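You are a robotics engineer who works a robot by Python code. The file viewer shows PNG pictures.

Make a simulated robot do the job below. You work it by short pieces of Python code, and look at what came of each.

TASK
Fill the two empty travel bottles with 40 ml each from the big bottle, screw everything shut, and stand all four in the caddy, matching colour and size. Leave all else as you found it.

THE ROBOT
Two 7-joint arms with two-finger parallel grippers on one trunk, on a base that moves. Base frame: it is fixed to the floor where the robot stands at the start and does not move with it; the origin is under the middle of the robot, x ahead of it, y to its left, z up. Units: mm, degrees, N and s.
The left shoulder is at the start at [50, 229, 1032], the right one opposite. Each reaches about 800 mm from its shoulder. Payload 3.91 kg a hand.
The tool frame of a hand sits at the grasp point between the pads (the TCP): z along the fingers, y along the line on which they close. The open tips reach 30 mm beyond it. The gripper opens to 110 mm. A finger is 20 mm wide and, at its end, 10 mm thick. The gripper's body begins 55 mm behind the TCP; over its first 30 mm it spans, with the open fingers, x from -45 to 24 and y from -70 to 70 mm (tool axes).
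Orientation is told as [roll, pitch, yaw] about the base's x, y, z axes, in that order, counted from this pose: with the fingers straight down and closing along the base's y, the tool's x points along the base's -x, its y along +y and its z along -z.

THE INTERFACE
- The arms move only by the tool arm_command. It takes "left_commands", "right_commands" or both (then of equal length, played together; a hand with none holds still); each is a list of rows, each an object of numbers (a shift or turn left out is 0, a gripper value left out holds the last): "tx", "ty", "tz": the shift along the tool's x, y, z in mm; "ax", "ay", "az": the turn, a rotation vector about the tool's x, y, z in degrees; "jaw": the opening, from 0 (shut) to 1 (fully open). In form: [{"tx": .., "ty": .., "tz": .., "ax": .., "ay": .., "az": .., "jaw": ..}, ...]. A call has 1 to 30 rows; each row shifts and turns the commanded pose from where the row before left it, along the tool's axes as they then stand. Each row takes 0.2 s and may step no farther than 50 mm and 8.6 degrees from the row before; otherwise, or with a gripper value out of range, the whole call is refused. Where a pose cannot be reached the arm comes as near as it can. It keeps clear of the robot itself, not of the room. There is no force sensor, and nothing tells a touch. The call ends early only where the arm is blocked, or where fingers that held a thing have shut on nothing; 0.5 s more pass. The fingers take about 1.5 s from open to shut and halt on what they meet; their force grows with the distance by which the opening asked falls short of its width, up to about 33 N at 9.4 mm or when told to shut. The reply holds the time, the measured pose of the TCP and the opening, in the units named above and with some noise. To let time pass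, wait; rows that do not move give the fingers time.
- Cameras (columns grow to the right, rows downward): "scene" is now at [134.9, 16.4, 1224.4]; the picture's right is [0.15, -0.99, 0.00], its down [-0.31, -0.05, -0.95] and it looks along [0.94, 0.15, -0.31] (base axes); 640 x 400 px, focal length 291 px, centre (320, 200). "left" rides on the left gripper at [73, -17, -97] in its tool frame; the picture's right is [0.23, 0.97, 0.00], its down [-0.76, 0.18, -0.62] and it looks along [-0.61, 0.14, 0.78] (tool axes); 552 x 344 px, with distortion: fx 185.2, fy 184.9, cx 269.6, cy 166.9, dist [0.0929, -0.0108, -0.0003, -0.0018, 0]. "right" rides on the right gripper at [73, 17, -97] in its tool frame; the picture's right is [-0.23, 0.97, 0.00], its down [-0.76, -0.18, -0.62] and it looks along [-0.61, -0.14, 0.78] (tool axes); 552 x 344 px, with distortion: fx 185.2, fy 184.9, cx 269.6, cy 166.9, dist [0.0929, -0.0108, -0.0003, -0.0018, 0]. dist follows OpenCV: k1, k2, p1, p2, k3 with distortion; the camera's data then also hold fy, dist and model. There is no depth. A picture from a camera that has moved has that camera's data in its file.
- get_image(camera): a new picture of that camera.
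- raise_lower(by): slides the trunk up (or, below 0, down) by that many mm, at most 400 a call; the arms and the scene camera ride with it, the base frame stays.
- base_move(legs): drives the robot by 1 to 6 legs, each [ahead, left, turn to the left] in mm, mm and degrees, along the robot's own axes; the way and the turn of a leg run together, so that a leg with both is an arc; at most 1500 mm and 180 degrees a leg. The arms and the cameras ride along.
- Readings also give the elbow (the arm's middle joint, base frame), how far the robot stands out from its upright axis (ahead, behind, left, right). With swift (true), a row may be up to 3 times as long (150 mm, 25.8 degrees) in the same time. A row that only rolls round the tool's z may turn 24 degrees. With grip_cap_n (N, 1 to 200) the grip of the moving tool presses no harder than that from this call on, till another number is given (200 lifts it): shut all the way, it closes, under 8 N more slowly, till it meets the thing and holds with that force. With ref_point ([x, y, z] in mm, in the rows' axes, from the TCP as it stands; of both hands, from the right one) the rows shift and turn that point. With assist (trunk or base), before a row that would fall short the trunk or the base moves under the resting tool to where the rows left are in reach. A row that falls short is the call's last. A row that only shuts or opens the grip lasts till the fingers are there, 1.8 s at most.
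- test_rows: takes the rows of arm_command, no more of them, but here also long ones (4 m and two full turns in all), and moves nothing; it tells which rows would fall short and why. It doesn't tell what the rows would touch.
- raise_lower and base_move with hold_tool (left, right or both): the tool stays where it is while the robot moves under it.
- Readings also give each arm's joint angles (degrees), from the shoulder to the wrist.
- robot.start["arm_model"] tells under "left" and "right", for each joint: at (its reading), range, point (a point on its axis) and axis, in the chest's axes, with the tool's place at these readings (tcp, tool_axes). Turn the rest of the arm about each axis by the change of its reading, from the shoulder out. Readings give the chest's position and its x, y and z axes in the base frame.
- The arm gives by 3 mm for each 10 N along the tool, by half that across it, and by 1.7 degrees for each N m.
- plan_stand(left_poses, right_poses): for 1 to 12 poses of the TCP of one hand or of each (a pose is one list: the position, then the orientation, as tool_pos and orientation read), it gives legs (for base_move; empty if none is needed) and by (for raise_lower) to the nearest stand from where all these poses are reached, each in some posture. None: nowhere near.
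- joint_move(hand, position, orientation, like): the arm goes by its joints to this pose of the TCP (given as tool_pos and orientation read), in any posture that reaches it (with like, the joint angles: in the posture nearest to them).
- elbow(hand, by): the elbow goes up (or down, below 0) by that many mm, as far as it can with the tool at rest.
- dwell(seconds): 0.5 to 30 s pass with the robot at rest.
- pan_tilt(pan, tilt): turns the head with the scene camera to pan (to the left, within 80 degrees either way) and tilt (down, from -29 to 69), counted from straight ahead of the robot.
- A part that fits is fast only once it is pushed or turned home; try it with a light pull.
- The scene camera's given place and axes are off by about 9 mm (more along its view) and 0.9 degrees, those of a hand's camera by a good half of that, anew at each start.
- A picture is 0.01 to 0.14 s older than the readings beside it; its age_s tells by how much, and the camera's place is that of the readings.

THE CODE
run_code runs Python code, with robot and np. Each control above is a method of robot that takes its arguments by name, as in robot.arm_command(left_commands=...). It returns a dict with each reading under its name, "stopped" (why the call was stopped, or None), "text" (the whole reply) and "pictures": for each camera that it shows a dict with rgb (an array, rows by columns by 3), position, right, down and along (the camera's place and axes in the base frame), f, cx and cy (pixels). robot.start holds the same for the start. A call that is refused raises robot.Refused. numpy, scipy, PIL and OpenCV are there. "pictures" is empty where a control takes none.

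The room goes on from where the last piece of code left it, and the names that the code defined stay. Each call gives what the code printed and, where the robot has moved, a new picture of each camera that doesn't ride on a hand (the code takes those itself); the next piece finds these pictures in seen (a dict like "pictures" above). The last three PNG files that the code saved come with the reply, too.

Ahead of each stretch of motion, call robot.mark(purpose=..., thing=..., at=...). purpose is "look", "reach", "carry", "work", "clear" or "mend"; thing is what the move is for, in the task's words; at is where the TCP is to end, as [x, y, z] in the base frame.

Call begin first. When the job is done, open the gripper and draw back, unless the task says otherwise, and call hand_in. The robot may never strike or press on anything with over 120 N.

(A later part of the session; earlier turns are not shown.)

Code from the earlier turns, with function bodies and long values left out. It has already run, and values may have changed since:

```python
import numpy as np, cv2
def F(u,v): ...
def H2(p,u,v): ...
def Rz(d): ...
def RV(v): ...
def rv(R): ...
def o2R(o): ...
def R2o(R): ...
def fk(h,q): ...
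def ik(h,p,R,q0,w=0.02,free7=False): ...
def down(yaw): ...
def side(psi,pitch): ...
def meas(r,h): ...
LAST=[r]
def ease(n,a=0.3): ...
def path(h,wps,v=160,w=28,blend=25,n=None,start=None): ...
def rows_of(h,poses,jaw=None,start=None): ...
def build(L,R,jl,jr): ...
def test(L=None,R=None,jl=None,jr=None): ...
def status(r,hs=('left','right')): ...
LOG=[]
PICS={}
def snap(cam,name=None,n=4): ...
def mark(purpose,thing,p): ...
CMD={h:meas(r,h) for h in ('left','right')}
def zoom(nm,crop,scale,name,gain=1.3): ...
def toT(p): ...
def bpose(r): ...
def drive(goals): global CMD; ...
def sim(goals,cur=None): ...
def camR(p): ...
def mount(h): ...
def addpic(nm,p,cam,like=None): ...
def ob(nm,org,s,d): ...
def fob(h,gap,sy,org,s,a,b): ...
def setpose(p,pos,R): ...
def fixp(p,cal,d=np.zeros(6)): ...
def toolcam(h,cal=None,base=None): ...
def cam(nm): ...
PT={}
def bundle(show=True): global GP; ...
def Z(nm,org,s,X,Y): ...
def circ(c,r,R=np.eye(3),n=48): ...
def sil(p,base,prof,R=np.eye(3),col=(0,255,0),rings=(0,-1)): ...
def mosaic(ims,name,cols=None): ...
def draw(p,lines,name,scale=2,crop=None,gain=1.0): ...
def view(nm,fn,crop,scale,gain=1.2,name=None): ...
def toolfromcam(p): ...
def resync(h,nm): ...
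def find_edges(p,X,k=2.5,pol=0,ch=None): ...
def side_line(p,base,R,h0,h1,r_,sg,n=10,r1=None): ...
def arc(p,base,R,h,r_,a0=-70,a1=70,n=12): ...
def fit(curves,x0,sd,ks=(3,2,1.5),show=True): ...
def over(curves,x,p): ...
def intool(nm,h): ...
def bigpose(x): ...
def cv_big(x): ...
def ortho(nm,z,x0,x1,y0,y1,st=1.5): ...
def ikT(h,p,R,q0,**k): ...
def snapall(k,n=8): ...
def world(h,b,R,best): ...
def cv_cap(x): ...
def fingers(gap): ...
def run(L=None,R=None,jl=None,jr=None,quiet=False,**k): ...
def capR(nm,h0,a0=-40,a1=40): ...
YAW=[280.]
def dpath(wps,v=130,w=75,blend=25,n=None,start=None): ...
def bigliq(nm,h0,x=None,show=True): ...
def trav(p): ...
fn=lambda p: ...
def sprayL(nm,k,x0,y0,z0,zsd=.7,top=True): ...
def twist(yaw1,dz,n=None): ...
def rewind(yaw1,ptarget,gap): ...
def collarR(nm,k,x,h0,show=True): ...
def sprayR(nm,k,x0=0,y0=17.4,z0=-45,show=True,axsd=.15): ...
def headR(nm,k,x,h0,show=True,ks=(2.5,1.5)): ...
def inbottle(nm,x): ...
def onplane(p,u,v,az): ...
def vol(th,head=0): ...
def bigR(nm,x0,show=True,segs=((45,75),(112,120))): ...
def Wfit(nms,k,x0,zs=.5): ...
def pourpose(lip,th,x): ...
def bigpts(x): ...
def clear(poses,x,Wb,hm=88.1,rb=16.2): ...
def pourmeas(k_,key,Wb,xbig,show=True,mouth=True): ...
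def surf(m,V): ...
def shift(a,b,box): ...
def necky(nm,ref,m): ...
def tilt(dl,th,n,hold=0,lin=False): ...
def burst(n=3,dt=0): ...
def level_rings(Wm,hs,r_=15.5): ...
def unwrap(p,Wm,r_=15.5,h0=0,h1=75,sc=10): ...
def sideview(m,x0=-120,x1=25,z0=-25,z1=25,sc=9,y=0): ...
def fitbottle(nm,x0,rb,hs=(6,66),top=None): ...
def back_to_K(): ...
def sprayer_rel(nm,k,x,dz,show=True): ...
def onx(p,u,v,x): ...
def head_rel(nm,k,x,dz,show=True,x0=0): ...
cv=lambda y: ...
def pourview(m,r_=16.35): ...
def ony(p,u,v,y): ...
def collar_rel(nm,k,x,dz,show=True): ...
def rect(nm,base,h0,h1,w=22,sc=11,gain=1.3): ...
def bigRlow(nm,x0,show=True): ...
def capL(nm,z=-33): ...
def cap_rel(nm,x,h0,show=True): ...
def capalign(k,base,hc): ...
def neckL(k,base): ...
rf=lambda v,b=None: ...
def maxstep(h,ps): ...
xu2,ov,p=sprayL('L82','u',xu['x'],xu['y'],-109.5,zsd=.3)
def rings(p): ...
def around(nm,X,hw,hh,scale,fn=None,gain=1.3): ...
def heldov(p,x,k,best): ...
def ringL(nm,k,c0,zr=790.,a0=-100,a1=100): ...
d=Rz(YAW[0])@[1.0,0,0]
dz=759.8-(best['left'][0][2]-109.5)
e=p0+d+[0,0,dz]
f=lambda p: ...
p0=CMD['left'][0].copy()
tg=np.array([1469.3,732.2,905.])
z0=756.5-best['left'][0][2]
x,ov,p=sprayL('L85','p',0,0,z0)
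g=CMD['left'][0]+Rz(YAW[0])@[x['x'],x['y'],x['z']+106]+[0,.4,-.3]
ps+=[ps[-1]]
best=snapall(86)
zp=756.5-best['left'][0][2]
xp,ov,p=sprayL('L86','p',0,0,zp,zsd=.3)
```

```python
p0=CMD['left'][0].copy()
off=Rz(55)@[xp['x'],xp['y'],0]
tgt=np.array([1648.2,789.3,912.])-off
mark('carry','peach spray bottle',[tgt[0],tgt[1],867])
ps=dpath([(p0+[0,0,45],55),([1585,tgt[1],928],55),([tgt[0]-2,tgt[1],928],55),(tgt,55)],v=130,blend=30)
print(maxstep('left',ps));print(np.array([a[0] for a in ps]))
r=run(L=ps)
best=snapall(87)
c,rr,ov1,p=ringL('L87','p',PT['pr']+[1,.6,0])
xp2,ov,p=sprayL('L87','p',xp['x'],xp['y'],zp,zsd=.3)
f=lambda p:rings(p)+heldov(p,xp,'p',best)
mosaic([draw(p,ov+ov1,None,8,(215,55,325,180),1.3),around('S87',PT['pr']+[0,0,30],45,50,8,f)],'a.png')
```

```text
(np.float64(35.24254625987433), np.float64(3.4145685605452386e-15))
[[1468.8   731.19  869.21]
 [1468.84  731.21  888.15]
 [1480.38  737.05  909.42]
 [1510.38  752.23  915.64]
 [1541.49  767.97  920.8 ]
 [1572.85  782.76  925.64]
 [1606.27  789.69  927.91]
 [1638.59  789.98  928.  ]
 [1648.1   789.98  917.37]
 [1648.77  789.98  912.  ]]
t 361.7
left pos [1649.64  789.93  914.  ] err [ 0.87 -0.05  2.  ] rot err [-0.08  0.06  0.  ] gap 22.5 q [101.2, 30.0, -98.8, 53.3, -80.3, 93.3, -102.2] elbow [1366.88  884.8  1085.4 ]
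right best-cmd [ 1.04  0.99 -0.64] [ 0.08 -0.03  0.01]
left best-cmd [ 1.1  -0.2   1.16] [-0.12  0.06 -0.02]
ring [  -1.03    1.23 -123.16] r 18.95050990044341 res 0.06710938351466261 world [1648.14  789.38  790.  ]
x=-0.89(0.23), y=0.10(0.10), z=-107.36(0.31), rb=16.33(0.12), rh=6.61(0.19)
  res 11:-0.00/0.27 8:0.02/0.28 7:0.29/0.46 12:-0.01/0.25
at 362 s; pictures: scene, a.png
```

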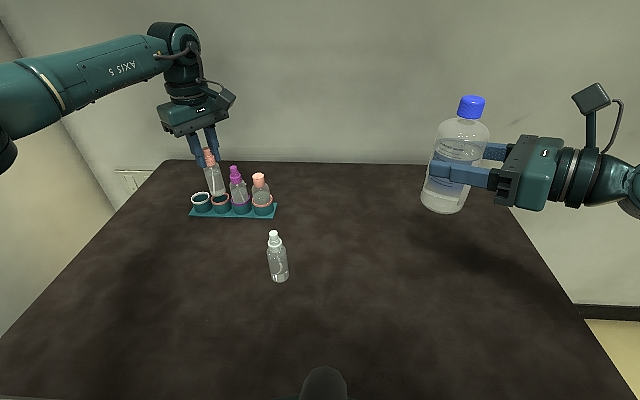

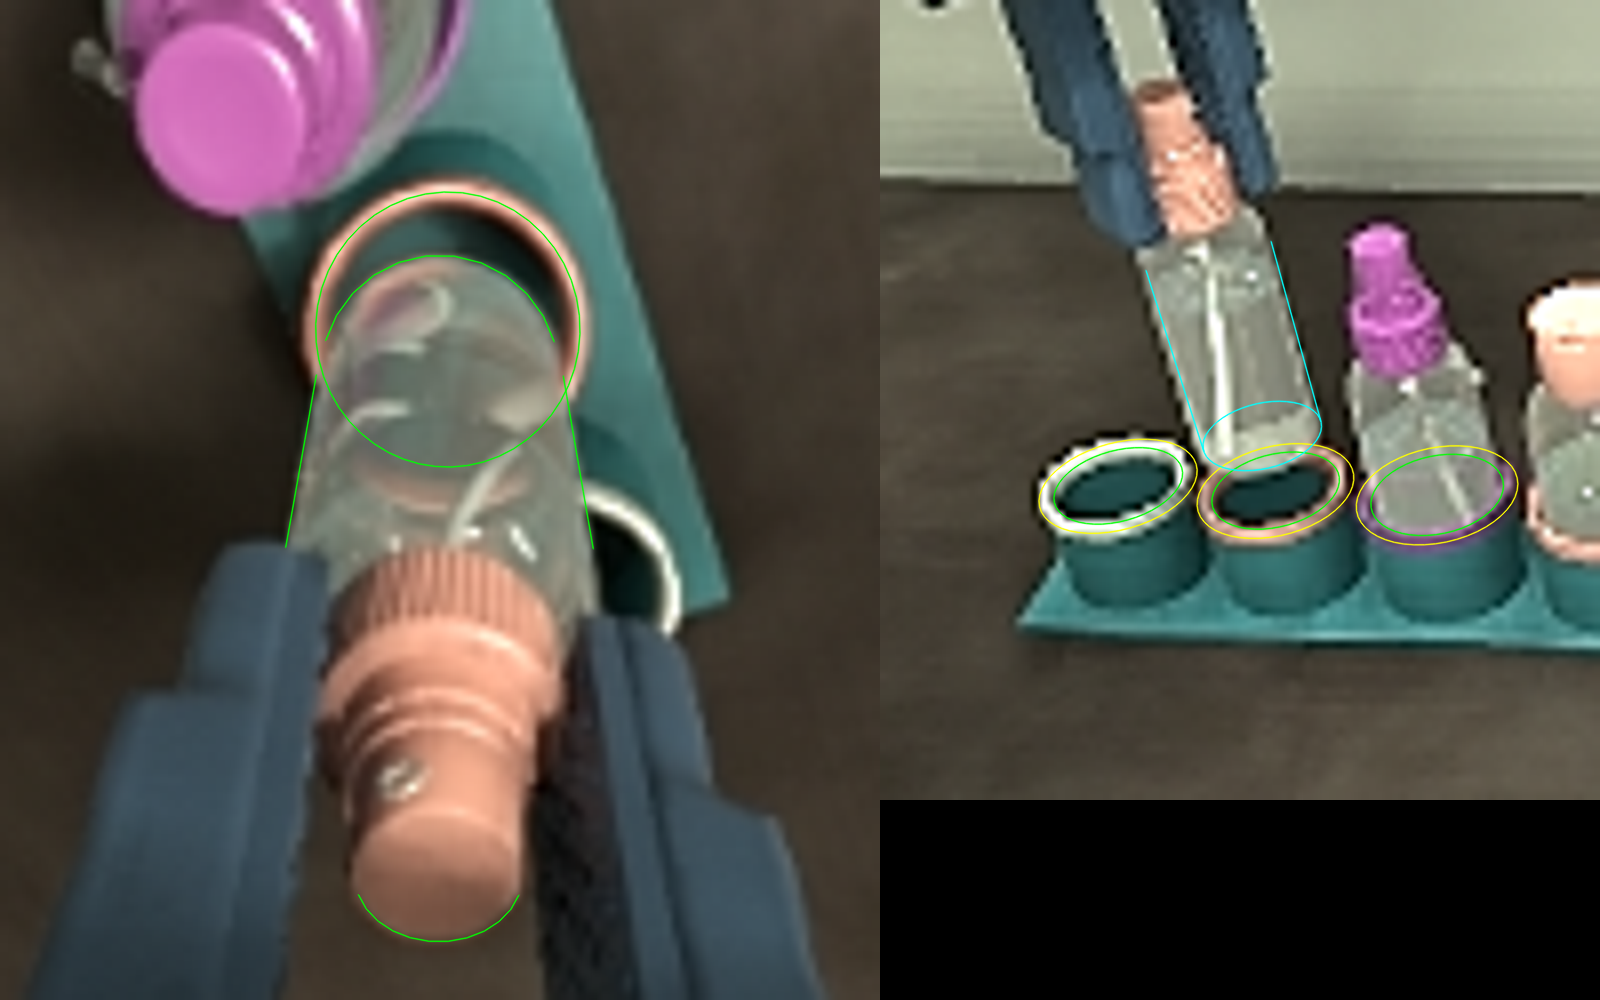

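```python
p0=CMD['left'][0].copy();d=Rz(YAW[0])@[c[0]-xp2['x']-.2,c[1]-xp2['y'],0]+[0,.6,0]
dz=760.2-(best['left'][0][2]+zp)
e=p0+d+[0,0,dz]
mark('carry','peach spray bottle',e)
r=run(L=dpath([(p0+d+[0,0,-10],55),(e,55)],v=40,blend=4))
best=snapall(88)
f=lambda p:rings(p)+heldov(p,xp,'p',best)
mosaic([around('S88',PT['pr']+[0,0,30],55,50,7,f),around('L88',PT['pr'],55,75,6,None)],'a.png')
```

```text
t 363.1
left pos [1648.55  792.31  868.  ] err [0.9  1.37 1.7 ] rot err [-0.08  0.06  0.  ] gap 22.5 q [98.1, 31.2, -101.8, 55.8, -79.9, 87.7, -101.3] elbow [1365.41  894.51 1067.  ]
right best-cmd [ 0.98  1.03 -0.54] [ 0.08 -0.03  0.01]
left best-cmd [1.07 1.09 1.86] [-0.09  0.04  0.04]
at 363 s; pictures: scene, a.png
```

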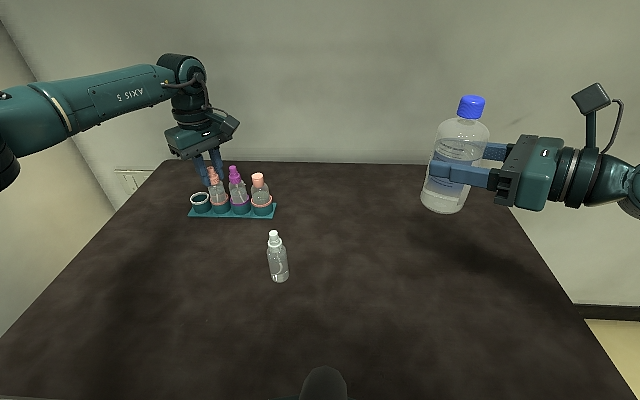

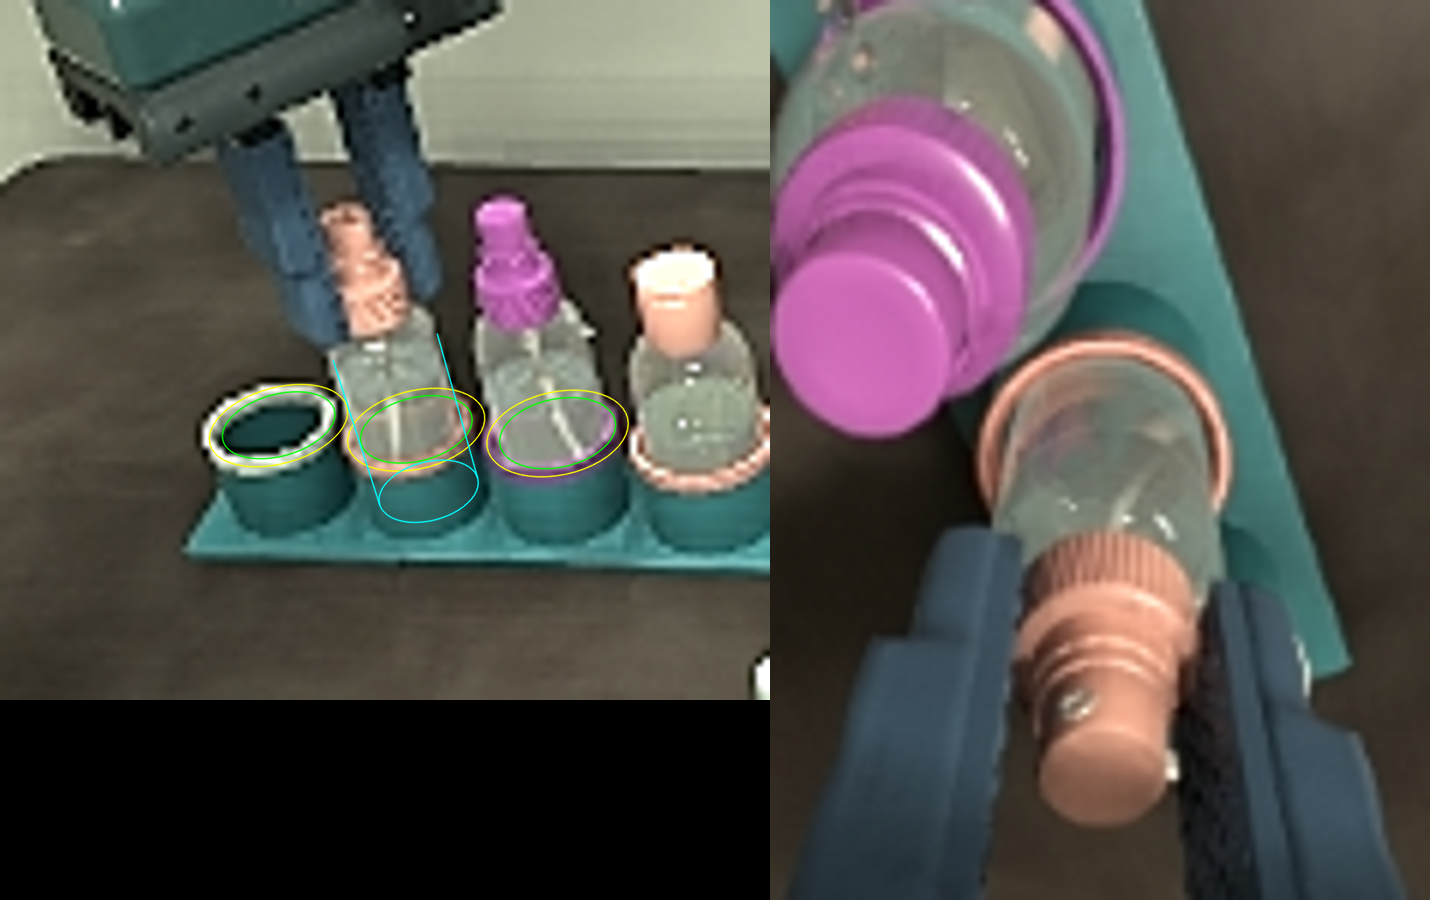

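```python
p0=CMD['left'][0].copy()
mark('clear','peach spray bottle',p0+[0,0,55])
r=run(L=[CMD['left']],jl={0:38},quiet=True)
snap('left','L88b',8)
tg=np.array([1470.3,621.0,906.])
mark('reach','white travel bottle',[1470.3,621,862.5])
ps=dpath([(p0+[0,0,66],55),([1482,632,926],55),(tg,55)],v=150,blend=22)
print(maxstep('left',ps));print(np.array([a[0] for a in ps]))
r=run(L=ps,jl={4:44})
best=snapall(89)
z0=756.5-best['left'][0][2]
x,ov,p=sprayL('L89','w',0,0,z0)
print(z0, CMD['left'][0]+Rz(YAW[0])@[x['x'],x['y'],x['z']+106])
mosaic([draw(p,ov,None,4,(180,50,360,250),1.3),view('L88',None,(230,90,310,190),4,1.3),view('L88b',None,(230,90,310,190),4,1.3)],'a.png')
```

```text
(np.float64(40.443678069602626), np.float64(0.0))
[[1647.64  790.94  872.02]
 [1647.64  790.94  891.22]
 [1645.62  789.    923.14]
 [1623.06  767.35  931.37]
 [1593.89  739.36  930.26]
 [1564.71  711.37  929.15]
 [1535.54  683.38  928.04]
 [1506.43  655.44  926.93]
 [1482.35  632.36  923.23]
 [1472.89  623.43  910.43]
 [1470.3   621.    906.  ]]
t 366.8
left pos [1471.58  621.46  906.6 ] err [1.28 0.46 0.6 ] rot err [-0.14 -0.02  0.1 ] gap 44.5 q [106.7, 32.3, -98.5, 104.7, -76.3, 86.9, -54.1] elbow [1354.96  900.79 1107.4 ]
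right best-cmd [ 1.04  0.99 -0.69] [0.05 0.01 0.  ]
left best-cmd [ 1.4  -0.02  0.39] [-0.12 -0.06  0.09]
x=0.52(0.29), y=-0.11(0.09), z=-149.87(0.63), rb=16.28(0.12), rh=6.90(0.19)
  res 12:-0.01/0.08 8:0.05/0.12 8:0.04/0.11 12:0.00/0.12
-149.89075764938707 [1470.69  621.36  862.13]
at 367 s; pictures: scene, a.png
```

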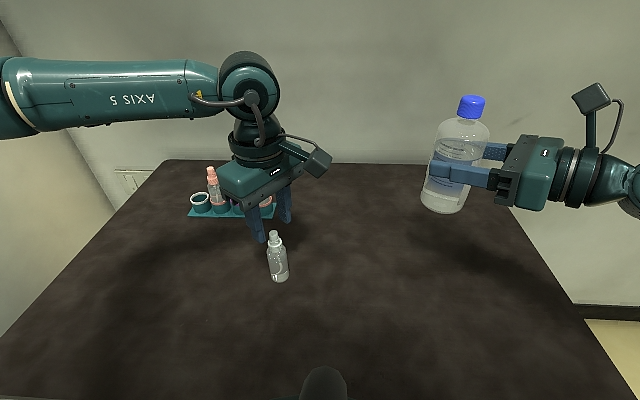

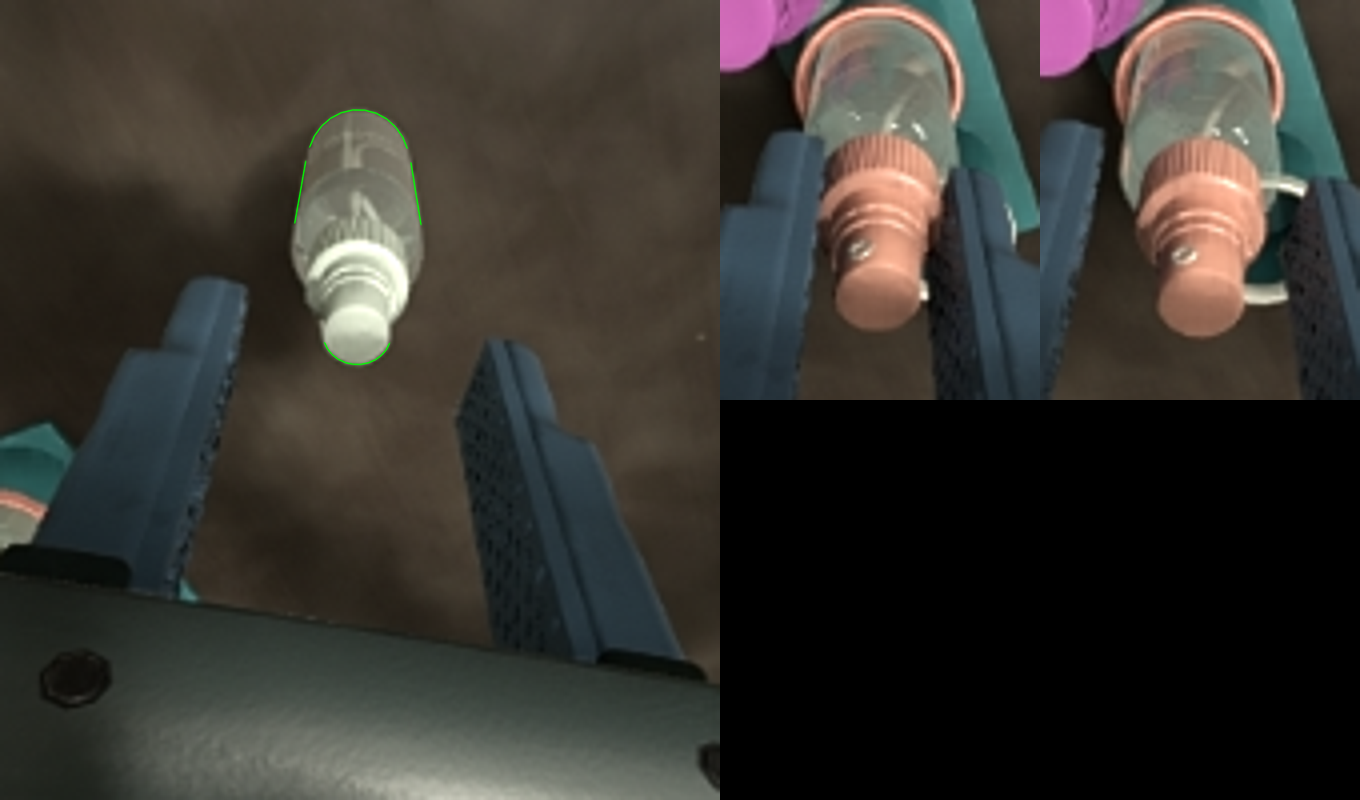

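```python
g=CMD['left'][0]+Rz(YAW[0])@[x['x'],x['y'],x['z']+106.3]
mark('reach','white travel bottle',g)
ps=dpath([(g,55)],v=70);ps+=[ps[-1]]
r=run(L=ps,jl={0:38,len(ps)-1:0})
best=snapall(90)
zw=756.5-best['left'][0][2]
xw,ov,p=sprayL('L90','w',0,0,zw,zsd=.3);print(zw)
assert 20<r['left_finger_gap']<25 and abs(xw['x'])<2 and abs(xw['y'])<1
p0=CMD['left'][0].copy()
off=Rz(55)@[xw['x'],xw['y'],0]
tgt=np.array([1646.2,836.4,911.])-off
mark('carry','white travel bottle',[tgt[0],tgt[1],866])
ps=dpath([(p0+[0,0,42],55),([1585,tgt[1],927],55),([tgt[0]-2,tgt[1],927],55),(tgt,55)],v=140,blend=30)
print(maxstep('left',ps));print(np.array([a[0] for a in ps]))
r=run(L=ps)
best=snapall(91)
c,rr,ov1,p=ringL('L91','w',PT['wr']+[0,1.6,0])
xw2,ov,p=sprayL('L91','w',xw['x'],xw['y'],zw,zsd=.3)
f=lambda p:rings(p)+heldov(p,xw,'w',best)
mosaic([draw(p,ov+ov1,None,8,(215,55,325,180),1.3),around('S91',PT['wr']+[0,-15,30],45,50,8,f)],'a.png')
```

```text
t 368.7
left pos [1471.3  622.   862. ] err [ 0.61  0.64 -0.43] rot err [-0.08  0.06  0.1 ] gap 22.3 q [102.3, 32.5, -101.0, 105.9, -81.1, 83.0, -53.1] elbow [1359.65  898.32 1084.  ]
right best-cmd [ 1.03  1.   -0.74] [0.05 0.02 0.  ]
left best-cmd [ 0.57  0.44 -0.28] [-0.11  0.01  0.09]
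x=-0.42(0.22), y=-0.32(0.09), z=-105.63(0.29), rb=16.18(0.11), rh=6.74(0.20)
  res 12:-0.05/0.22 7:-0.09/0.19 8:-0.10/0.15 12:0.04/0.35
-105.64476888941272
(np.float64(38.59294460950403), np.float64(0.0))
[[1470.69  621.36  867.17]
 [1470.69  621.36  881.78]
 [1474.61  628.76  902.37]
 [1490.66  659.02  908.37]
 [1508.66  692.97  911.92]
 [1526.67  726.92  915.48]
 [1544.67  760.87  919.04]
 [1562.67  794.82  922.59]
 [1582.54  825.7   925.82]
 [1612.95  836.91  927.  ]
 [1640.41  836.93  926.24]
 [1645.6   836.93  915.68]
 [1646.18  836.93  911.  ]]
t 371.7
left pos [1646.94  838.36  910.3 ] err [ 0.76  1.44 -0.7 ] rot err [0. 0. 0.] gap 22.3 q [101.8, 34.2, -100.5, 52.2, -79.9, 93.0, -107.7] elbow [1353.84  908.42 1079.4 ]
right best-cmd [ 1.04  1.   -0.69] [0.05 0.02 0.  ]
left best-cmd [ 1.13  0.53 -0.32] [-0.07  0.01  0.02]
ring [  -1.1    -0.44 -120.68] r 19.024646771662663 res 0.09534592184668958 world [1647.03  836.15  790.  ]
x=-0.55(0.22), y=-0.25(0.09), z=-105.62(0.29), rb=16.17(0.12), rh=6.80(0.19)
  res 10:0.03/0.17 6:-0.25/0.30 8:0.02/0.44 12:0.01/0.25
at 372 s; pictures: scene, a.png
```

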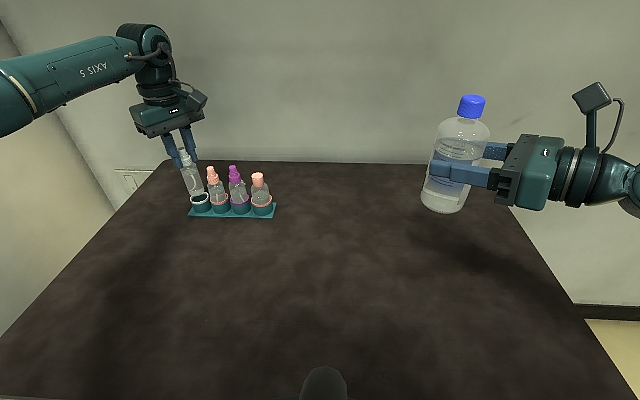

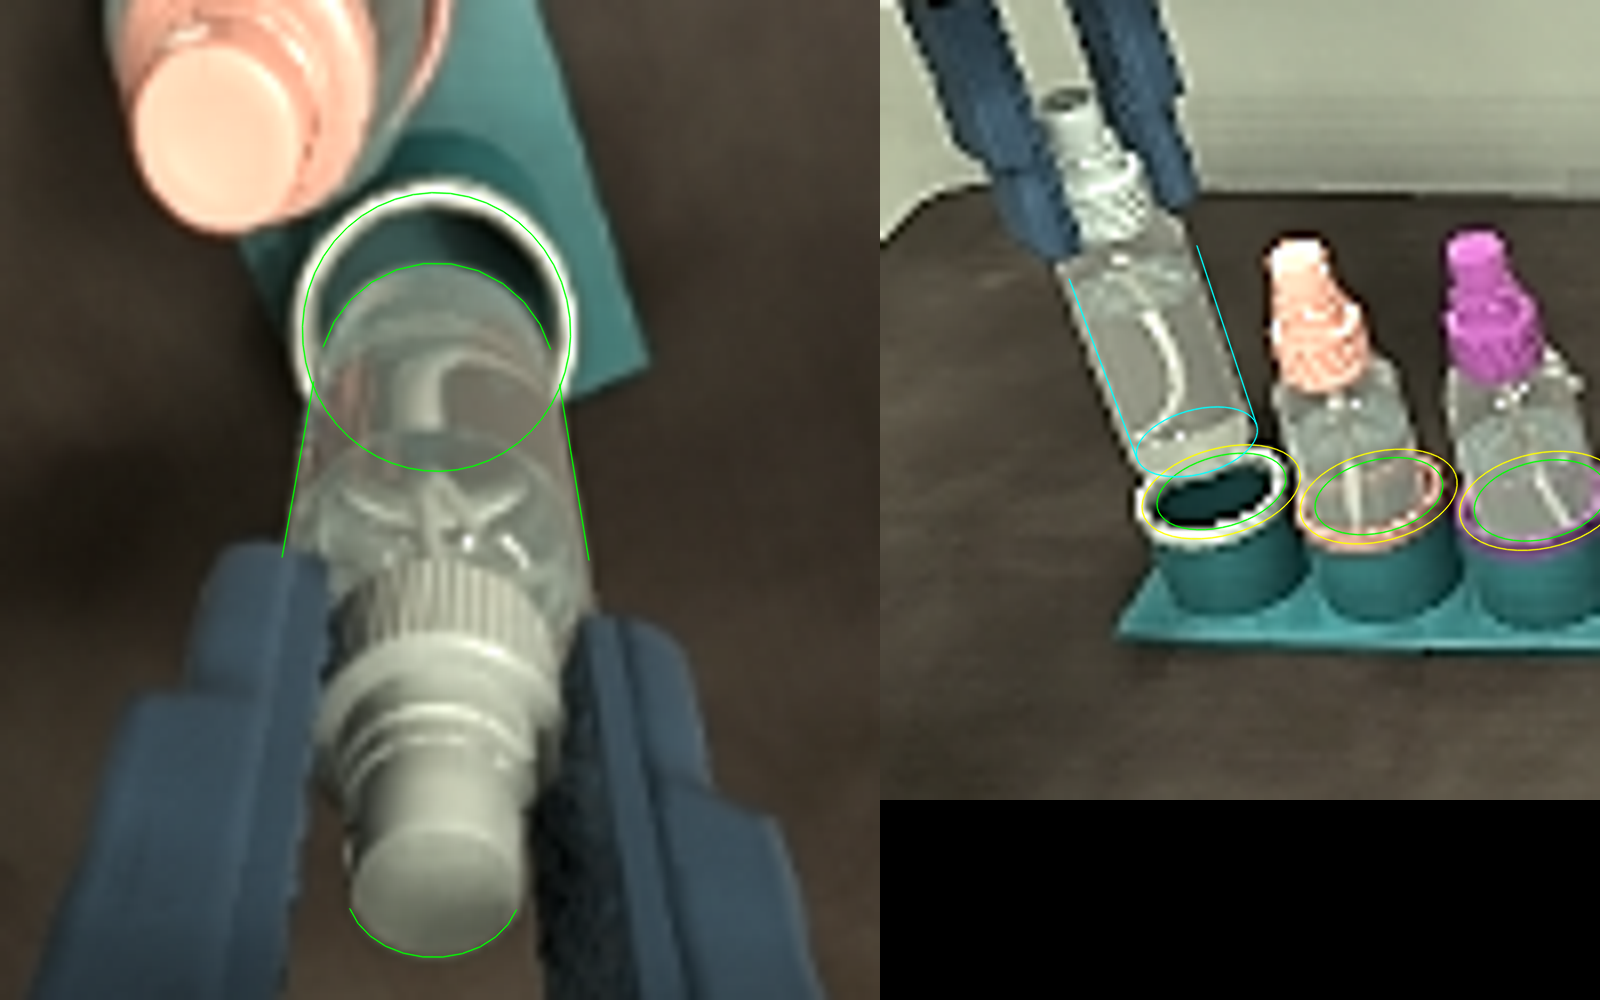

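```python
p0=CMD['left'][0].copy();d=Rz(YAW[0])@[c[0]-xw2['x']-.2,c[1]-xw2['y'],0]
dz=760.4-(best['left'][0][2]+zw)
e=p0+d+[0,0,dz]
mark('carry','white travel bottle',e)
r=run(L=dpath([(p0+d+[0,0,-10],55),(e,55)],v=40,blend=4))
best=snapall(92)
f=lambda p:rings(p)+heldov(p,xw,'w',best)
mosaic([around('S92',PT['pr']+[0,0,30],55,50,7,f),around('L92',PT['wr'],55,75,6,None)],'a.png')
print([k for k in PICS if k.startswith('S')][:14])
for i,(l,cm) in enumerate(LOG[:8]): print(i,l['t'],bpose(l),{h:(cm[h][0],) for h in cm}, l['left_joints'] if 'left_joints' in l else '')
print(list(LAST[0].keys()))
```

```text
t 373.3
left pos [1647.65  835.86  868.3 ] err [ 1.74 -0.34  1.93] rot err [-0.14 -0.02  0.  ] gap 22.3 q [97.6, 35.1, -100.9, 54.3, -81.1, 88.3, -106.5] elbow [1355.36  912.49 1061.8 ]
right best-cmd [ 1.04  1.   -0.69] [0.05 0.01 0.  ]
left best-cmd [ 0.84 -0.68  1.2 ] [-0.11  0.    0.07]
['S00', 'S0', 'S1', 'S2', 'S3', 'S4', 'S5', 'Ss', 'S6', 'S7', 'S8', 'S9', 'S10', 'S11']
0 23.4 [900.31 397.89   1.2 ] {'left': (array([1355.66,  705.76, 1041.2 ]),), 'right': (array([1400.,  270.,  960.]),)} 
1 46.7 [ 26.34 444.81 145.2 ] {'left': (array([-527.49,  467.14, 1041.08]),), 'right': (array([-427.26,  980.56,  893.76]),)} 
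2 49.4 [ 26.34 444.81 145.2 ] {'left': (array([-527.49,  467.14, 1041.08]),), 'right': (array([-499.  ,  993.39,  880.74]),)} 
3 53.0 [ 26.34 444.81 145.2 ] {'left': (array([-527.49,  467.14, 1041.08]),), 'right': (array([-217.,  760.,  975.]),)} 
4 65.3 [929.43 463.92  -2.1 ] {'left': (array([1440. ,  470. ,  963.3]),), 'right': (array([1440. ,  460.7,  836.3]),)} 
5 67.5 [929.43 463.92  -2.1 ] {'left': (array([1441.64,  470.07,  932.3 ]),), 'right': (array([1440. ,  460.7,  836.3]),)} 
6 72.6 [929.43 463.92  -2.1 ] {'left': (array([1441.64,  470.07,  935.3 ]),), 'right': (array([1440. ,  460.7,  836.3]),)} 
7 73.6 [929.43 463.92  -2.1 ] {'left': (array([1441.64,  470.07,  938.3 ]),), 'right': (array([1440. ,  460.7,  836.3]),)} 
['stopped', 'text', 't', 'left_tool_pos', 'left_orientation', 'left_finger_gap', 'left_joint angles', 'left_elbow', 'right_tool_pos', 'right_orientation', 'right_finger_gap', 'right_joint angles', 'right_elbow', "left joints allow a turn about the tool's z of", 'trunk travel left (down, up)', 'robot x, y, heading', 'stands out', 'chest position', 'chest axes', 'head pan, tilt', 'pictures']
at 373 s; pictures: scene, a.png
```

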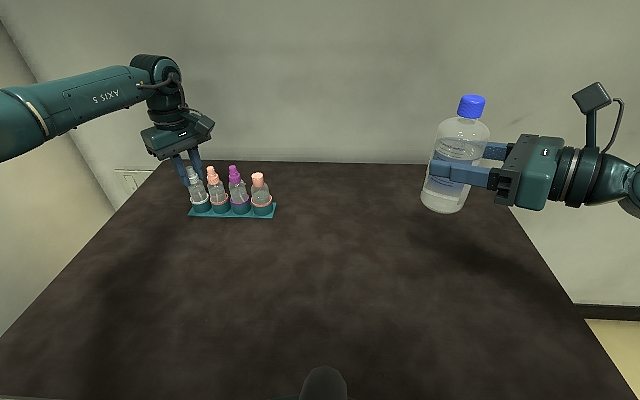

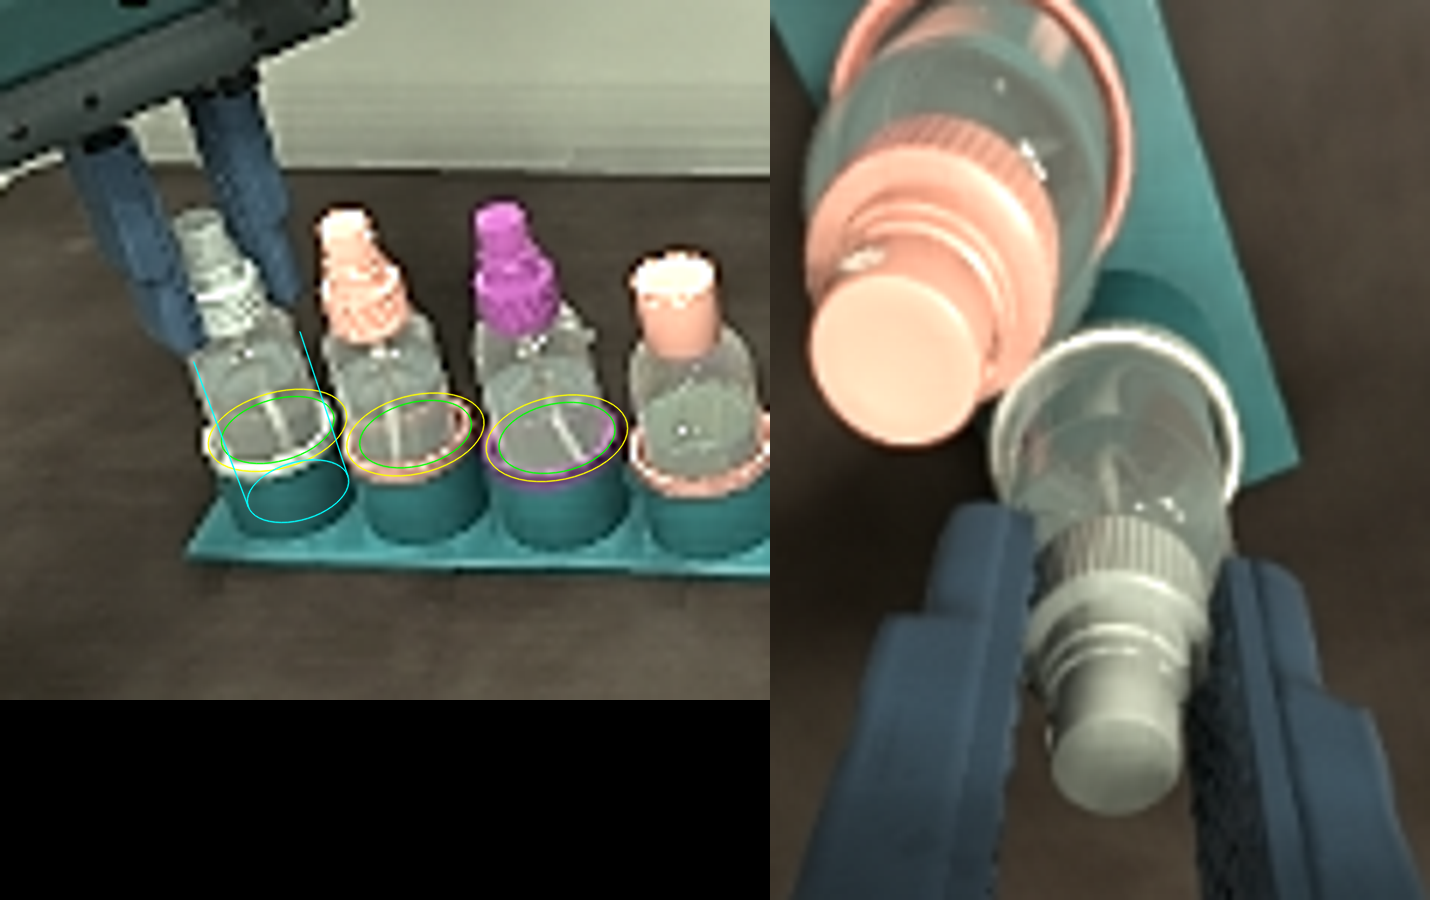

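```python
p0=CMD['left'][0].copy()
home=rf([463,290,1030])
mark('clear','white travel bottle',home)
r=run(L=[CMD['left']],jl={0:38},quiet=True)
ps=dpath([(p0+[0,0,70],55),(home,55)],v=160,blend=25)
print(maxstep('left',ps))
r=run(L=ps,jl={3:110})
best=snapall(93,16)
mosaic([around('S93',PT['pr']+[0,-25,50],60,42,9,None),around('L93',PT['pr']+[0,-25,50],70,55,6,None),around('R93',PT['pr']+[0,-25,50],70,50,6,None)],'a.png',2)
mosaic([view(n,None,(0,0,640,400),1.3,1.1) for n in ('S00','S0','S1','S2','S3','S4')],'b.png',2)
```

```text
(np.float64(41.64790241184966), np.float64(0.0))
t 375.9
left pos [1507.39  814.47 1030.3 ] err [2.37 0.63 0.3 ] rot err [ 0.06  0.08 -0.  ] gap 110.2 q [118.4, 52.1, -95.7, 90.0, -72.3, 106.7, -85.4] elbow [1274.13  980.94 1130.6 ]
right best-cmd [ 0.95  1.08 -0.69] [0.05 0.02 0.01]
left best-cmd [2.78 0.48 0.04] [ 0.11  0.11 -0.01]
at 376 s; pictures: scene, a.png, b.png
```

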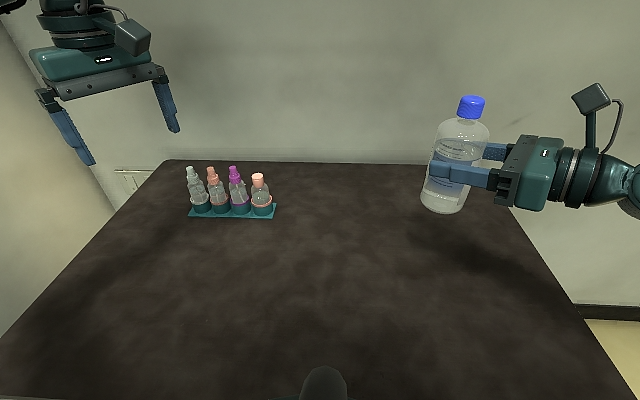

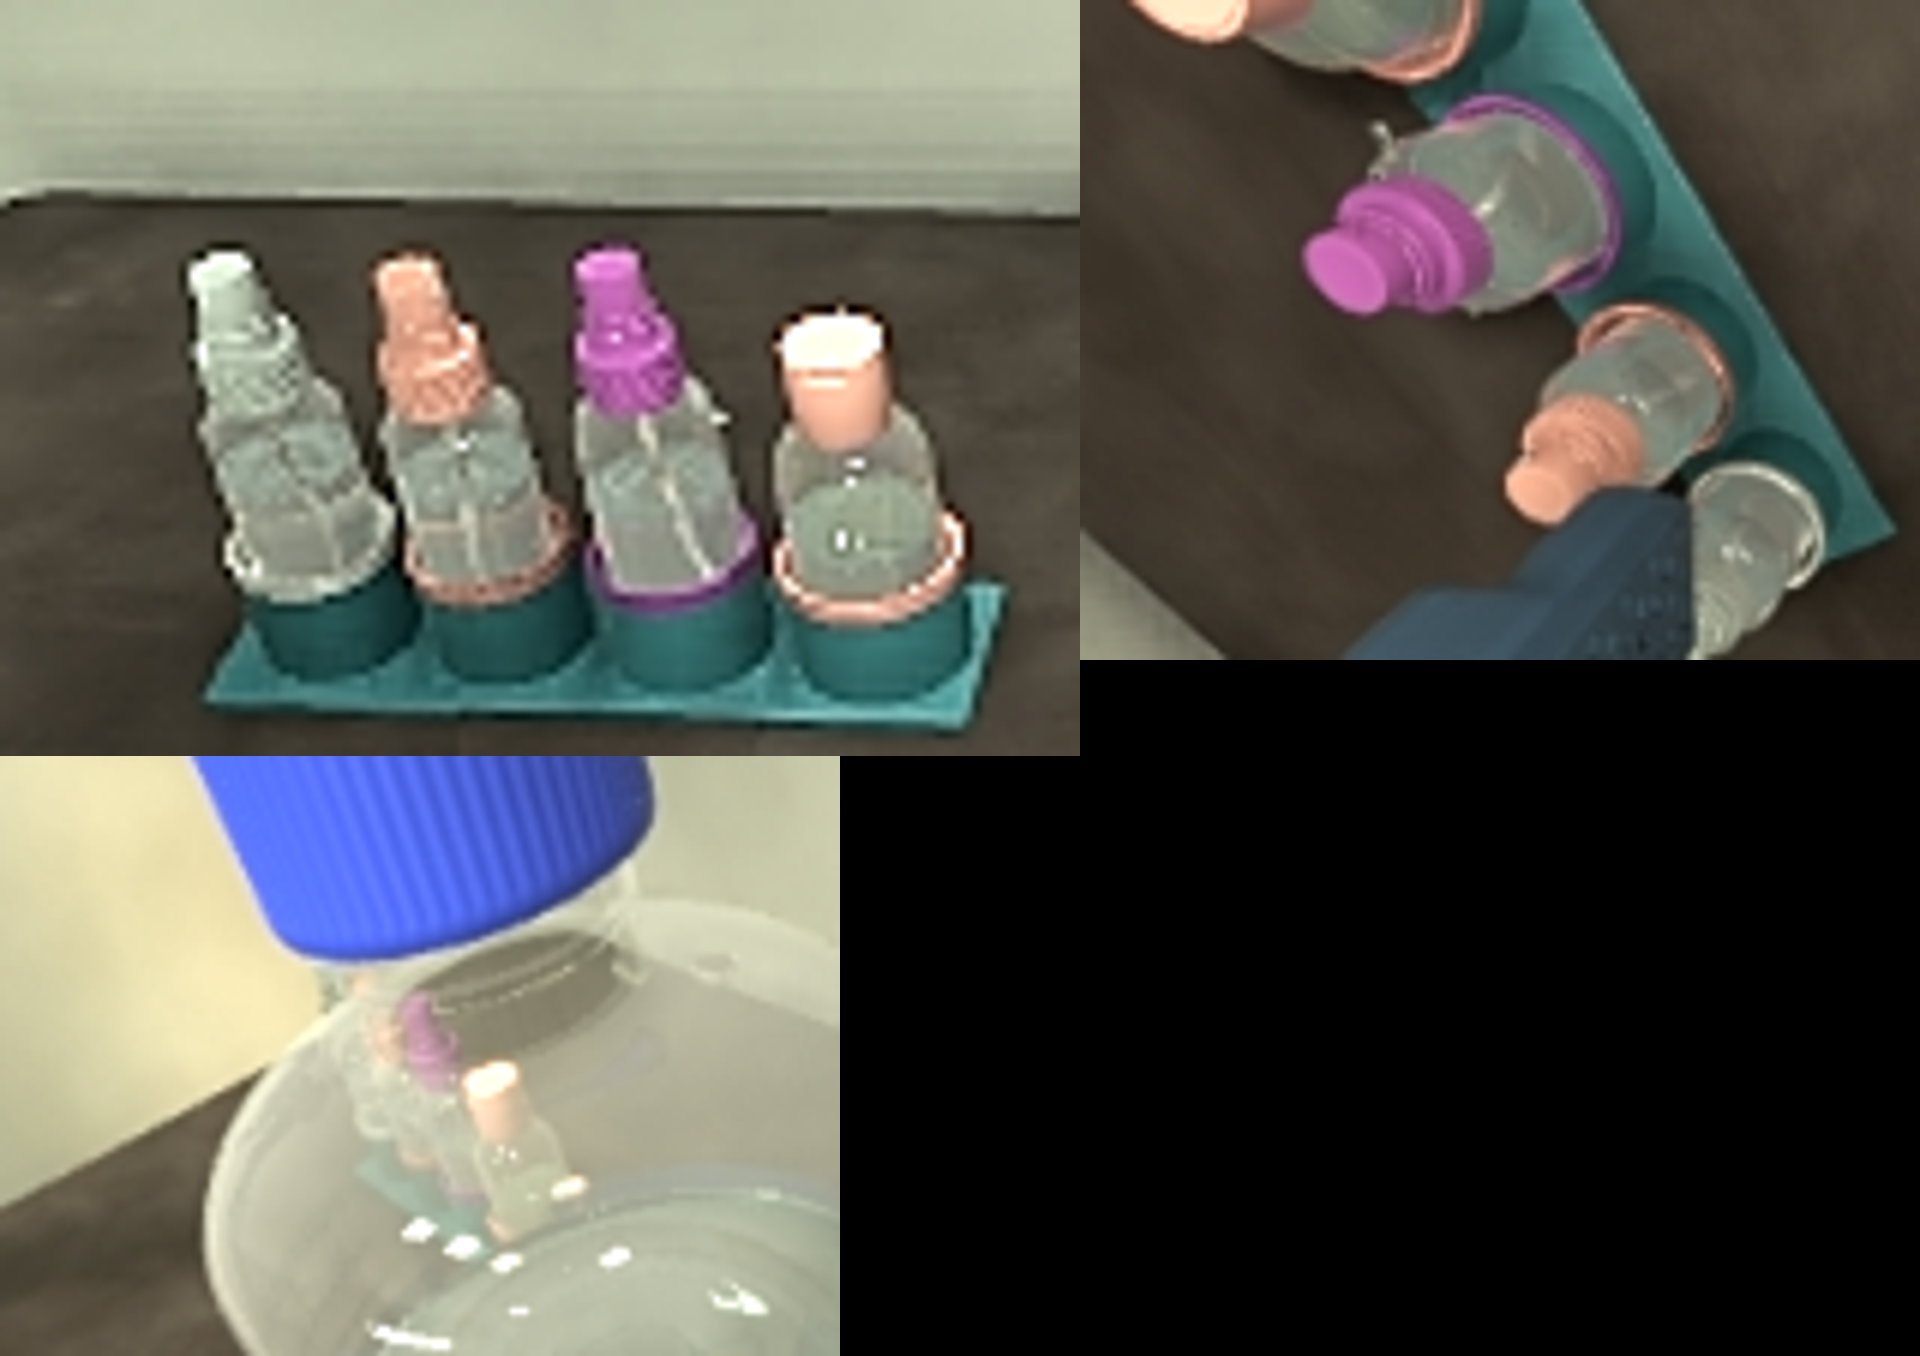

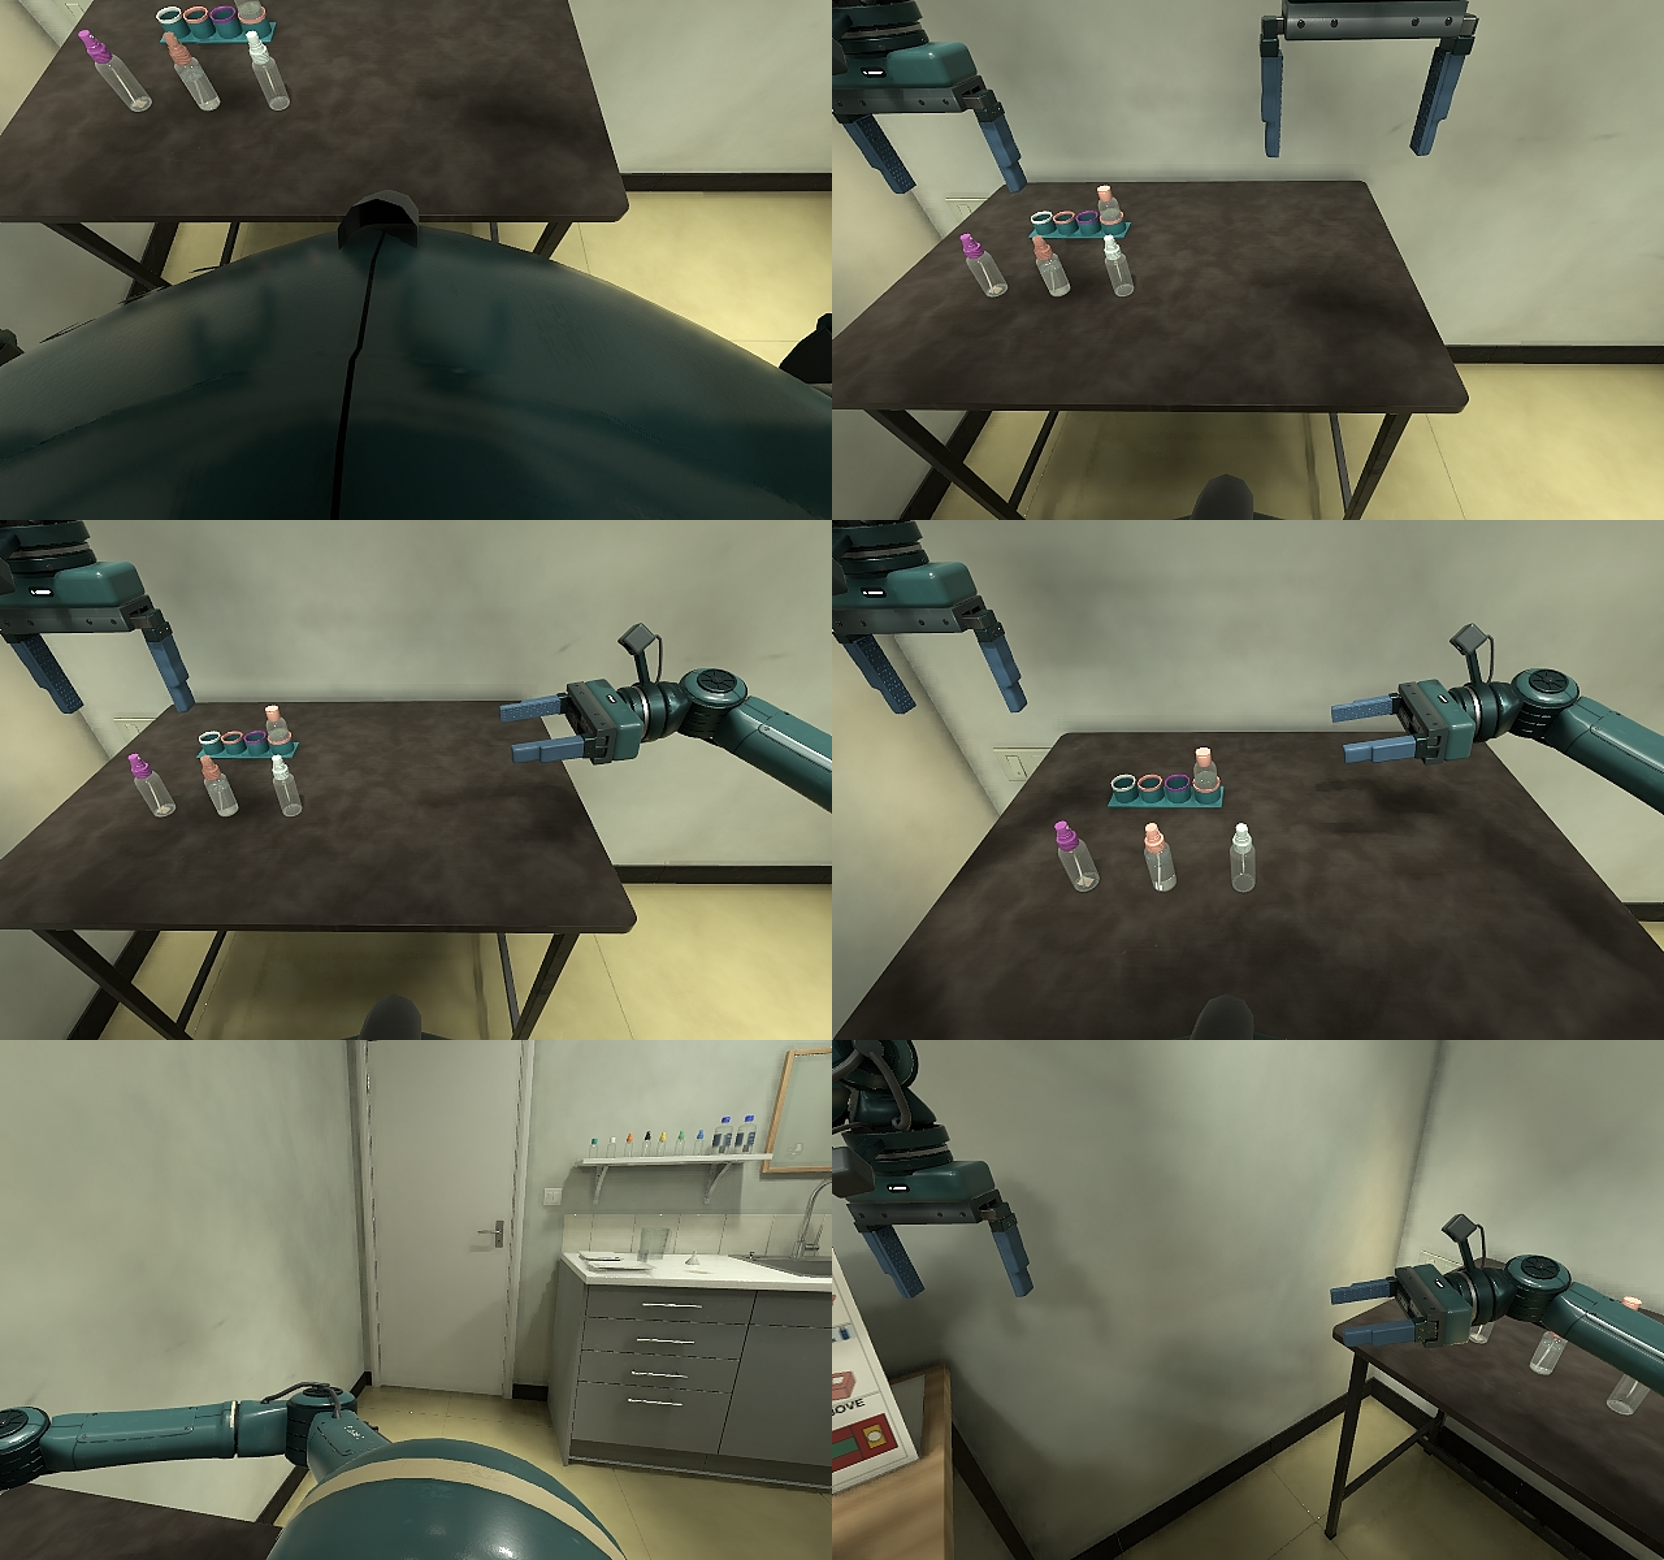

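```python
mosaic([view(n,None,(0,0,640,400),1.3,1.1) for n in ('S5','Ss','S6','S7','S8','S9')],'b.png',2)
for n in ('S4','S5','Ss','S6','S7','S8','S9'): print(n,PICS[n]['position'],PICS[n]['along'])
print(LAST[0]['stands out'])
G=[(850,330,22),(460,260,75),(24,447,145)]
for s in sim(G):
    print(s, 'leg',np.hypot(s[0]-581,s[1]-801).round(), 'bottle',rf([475,-165,902],s),'left',rf([463,290,1000],s))
```

```text
S4 [ 768.88  617.94 1203.1 ] [ 0.49  0.71 -0.5 ]
S5 [ -85.19  521.39 1203.  ] [-0.71  0.5  -0.5 ]
Ss [ -57.28  123.23 1224.4 ] [-0.43  0.85 -0.31]
S6 [ -85.92  521.05 1206.1 ] [-0.71  0.5  -0.5 ]
S7 [ -85.82  521.08 1206.2 ] [-0.71  0.5  -0.5 ]
S8 [ -85.85  521.18 1202.6 ] [-0.71  0.5  -0.5 ]
S9 [1055.44  466.69 1189.  ] [ 0.79  0.03 -0.62]
[528.0, 295.0, 526.0, 591.0]
[997.88 491.21   4.4 ] leg 519.0 bottle [1484.14  363.14  902.  ] left [1437.27  815.88 1000.  ]
[956.37 455.29   8.8 ] leg 510.0 bottle [1451.02  364.9   902.  ] left [1369.55  812.71 1000.  ]
[917.74 416.3   13.2 ] leg 511.0 bottle [1417.87  364.12  902.  ] left [1302.28  804.36 1000.  ]
[882.21 374.45  17.6 ] leg 522.0 bottle [1384.87  360.8   902.  ] left [1235.85  790.87 1000.  ]
[850. 330.  22.] leg 542.0 bottle [1352.22  354.95  902.  ] left [1170.65  772.33 1000.  ]
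[769.49 345.69  32.6 ] leg 493.0 bottle [1258.55  462.6   902.  ] left [1003.3   839.45 1000.  ]
[687.46 346.29  43.2 ] leg 467.0 bottle [1146.67  551.17  902.  ] left [ 826.46  874.64 1000.  ]
[606.72 331.8   53.8 ] leg 470.0 bottle [1020.41  617.66  902.  ] left [ 646.16  876.7  1000.  ]
[530.03 302.71  64.4 ] leg 501.0 bottle [884.07 659.78 902.  ] left [ 468.56  845.56 1000.  ]
[460. 260.  75.] leg 554.0 bottle [742.32 676.11 902.  ] left [ 299.71  782.28 1000.  ]
[396.86 338.57  89.  ] leg 498.0 bottle [570.12 810.62 902.  ] left [ 114.98  806.56 1000.  ]
[316.58 399.54 103.  ] leg 481.0 bottle [370.5  899.48 902.  ] left [ -70.14  785.43 1000.  ]
[223.94 439.27 117.  ] leg 508.0 bottle [155.31 937.41 902.  ] left [-244.65  720.15 1000.  ]
[124.45 455.41 131.  ] leg 573.0 bottle [-62.66 922.15 902.  ] left [-398.18  614.58 1000.  ]
[ 24. 447. 145.] leg 660.0 bottle [-270.46  854.61  902.  ] left [-521.61  475.01 1000.  ]
at 376 s; pictures: b.png
```

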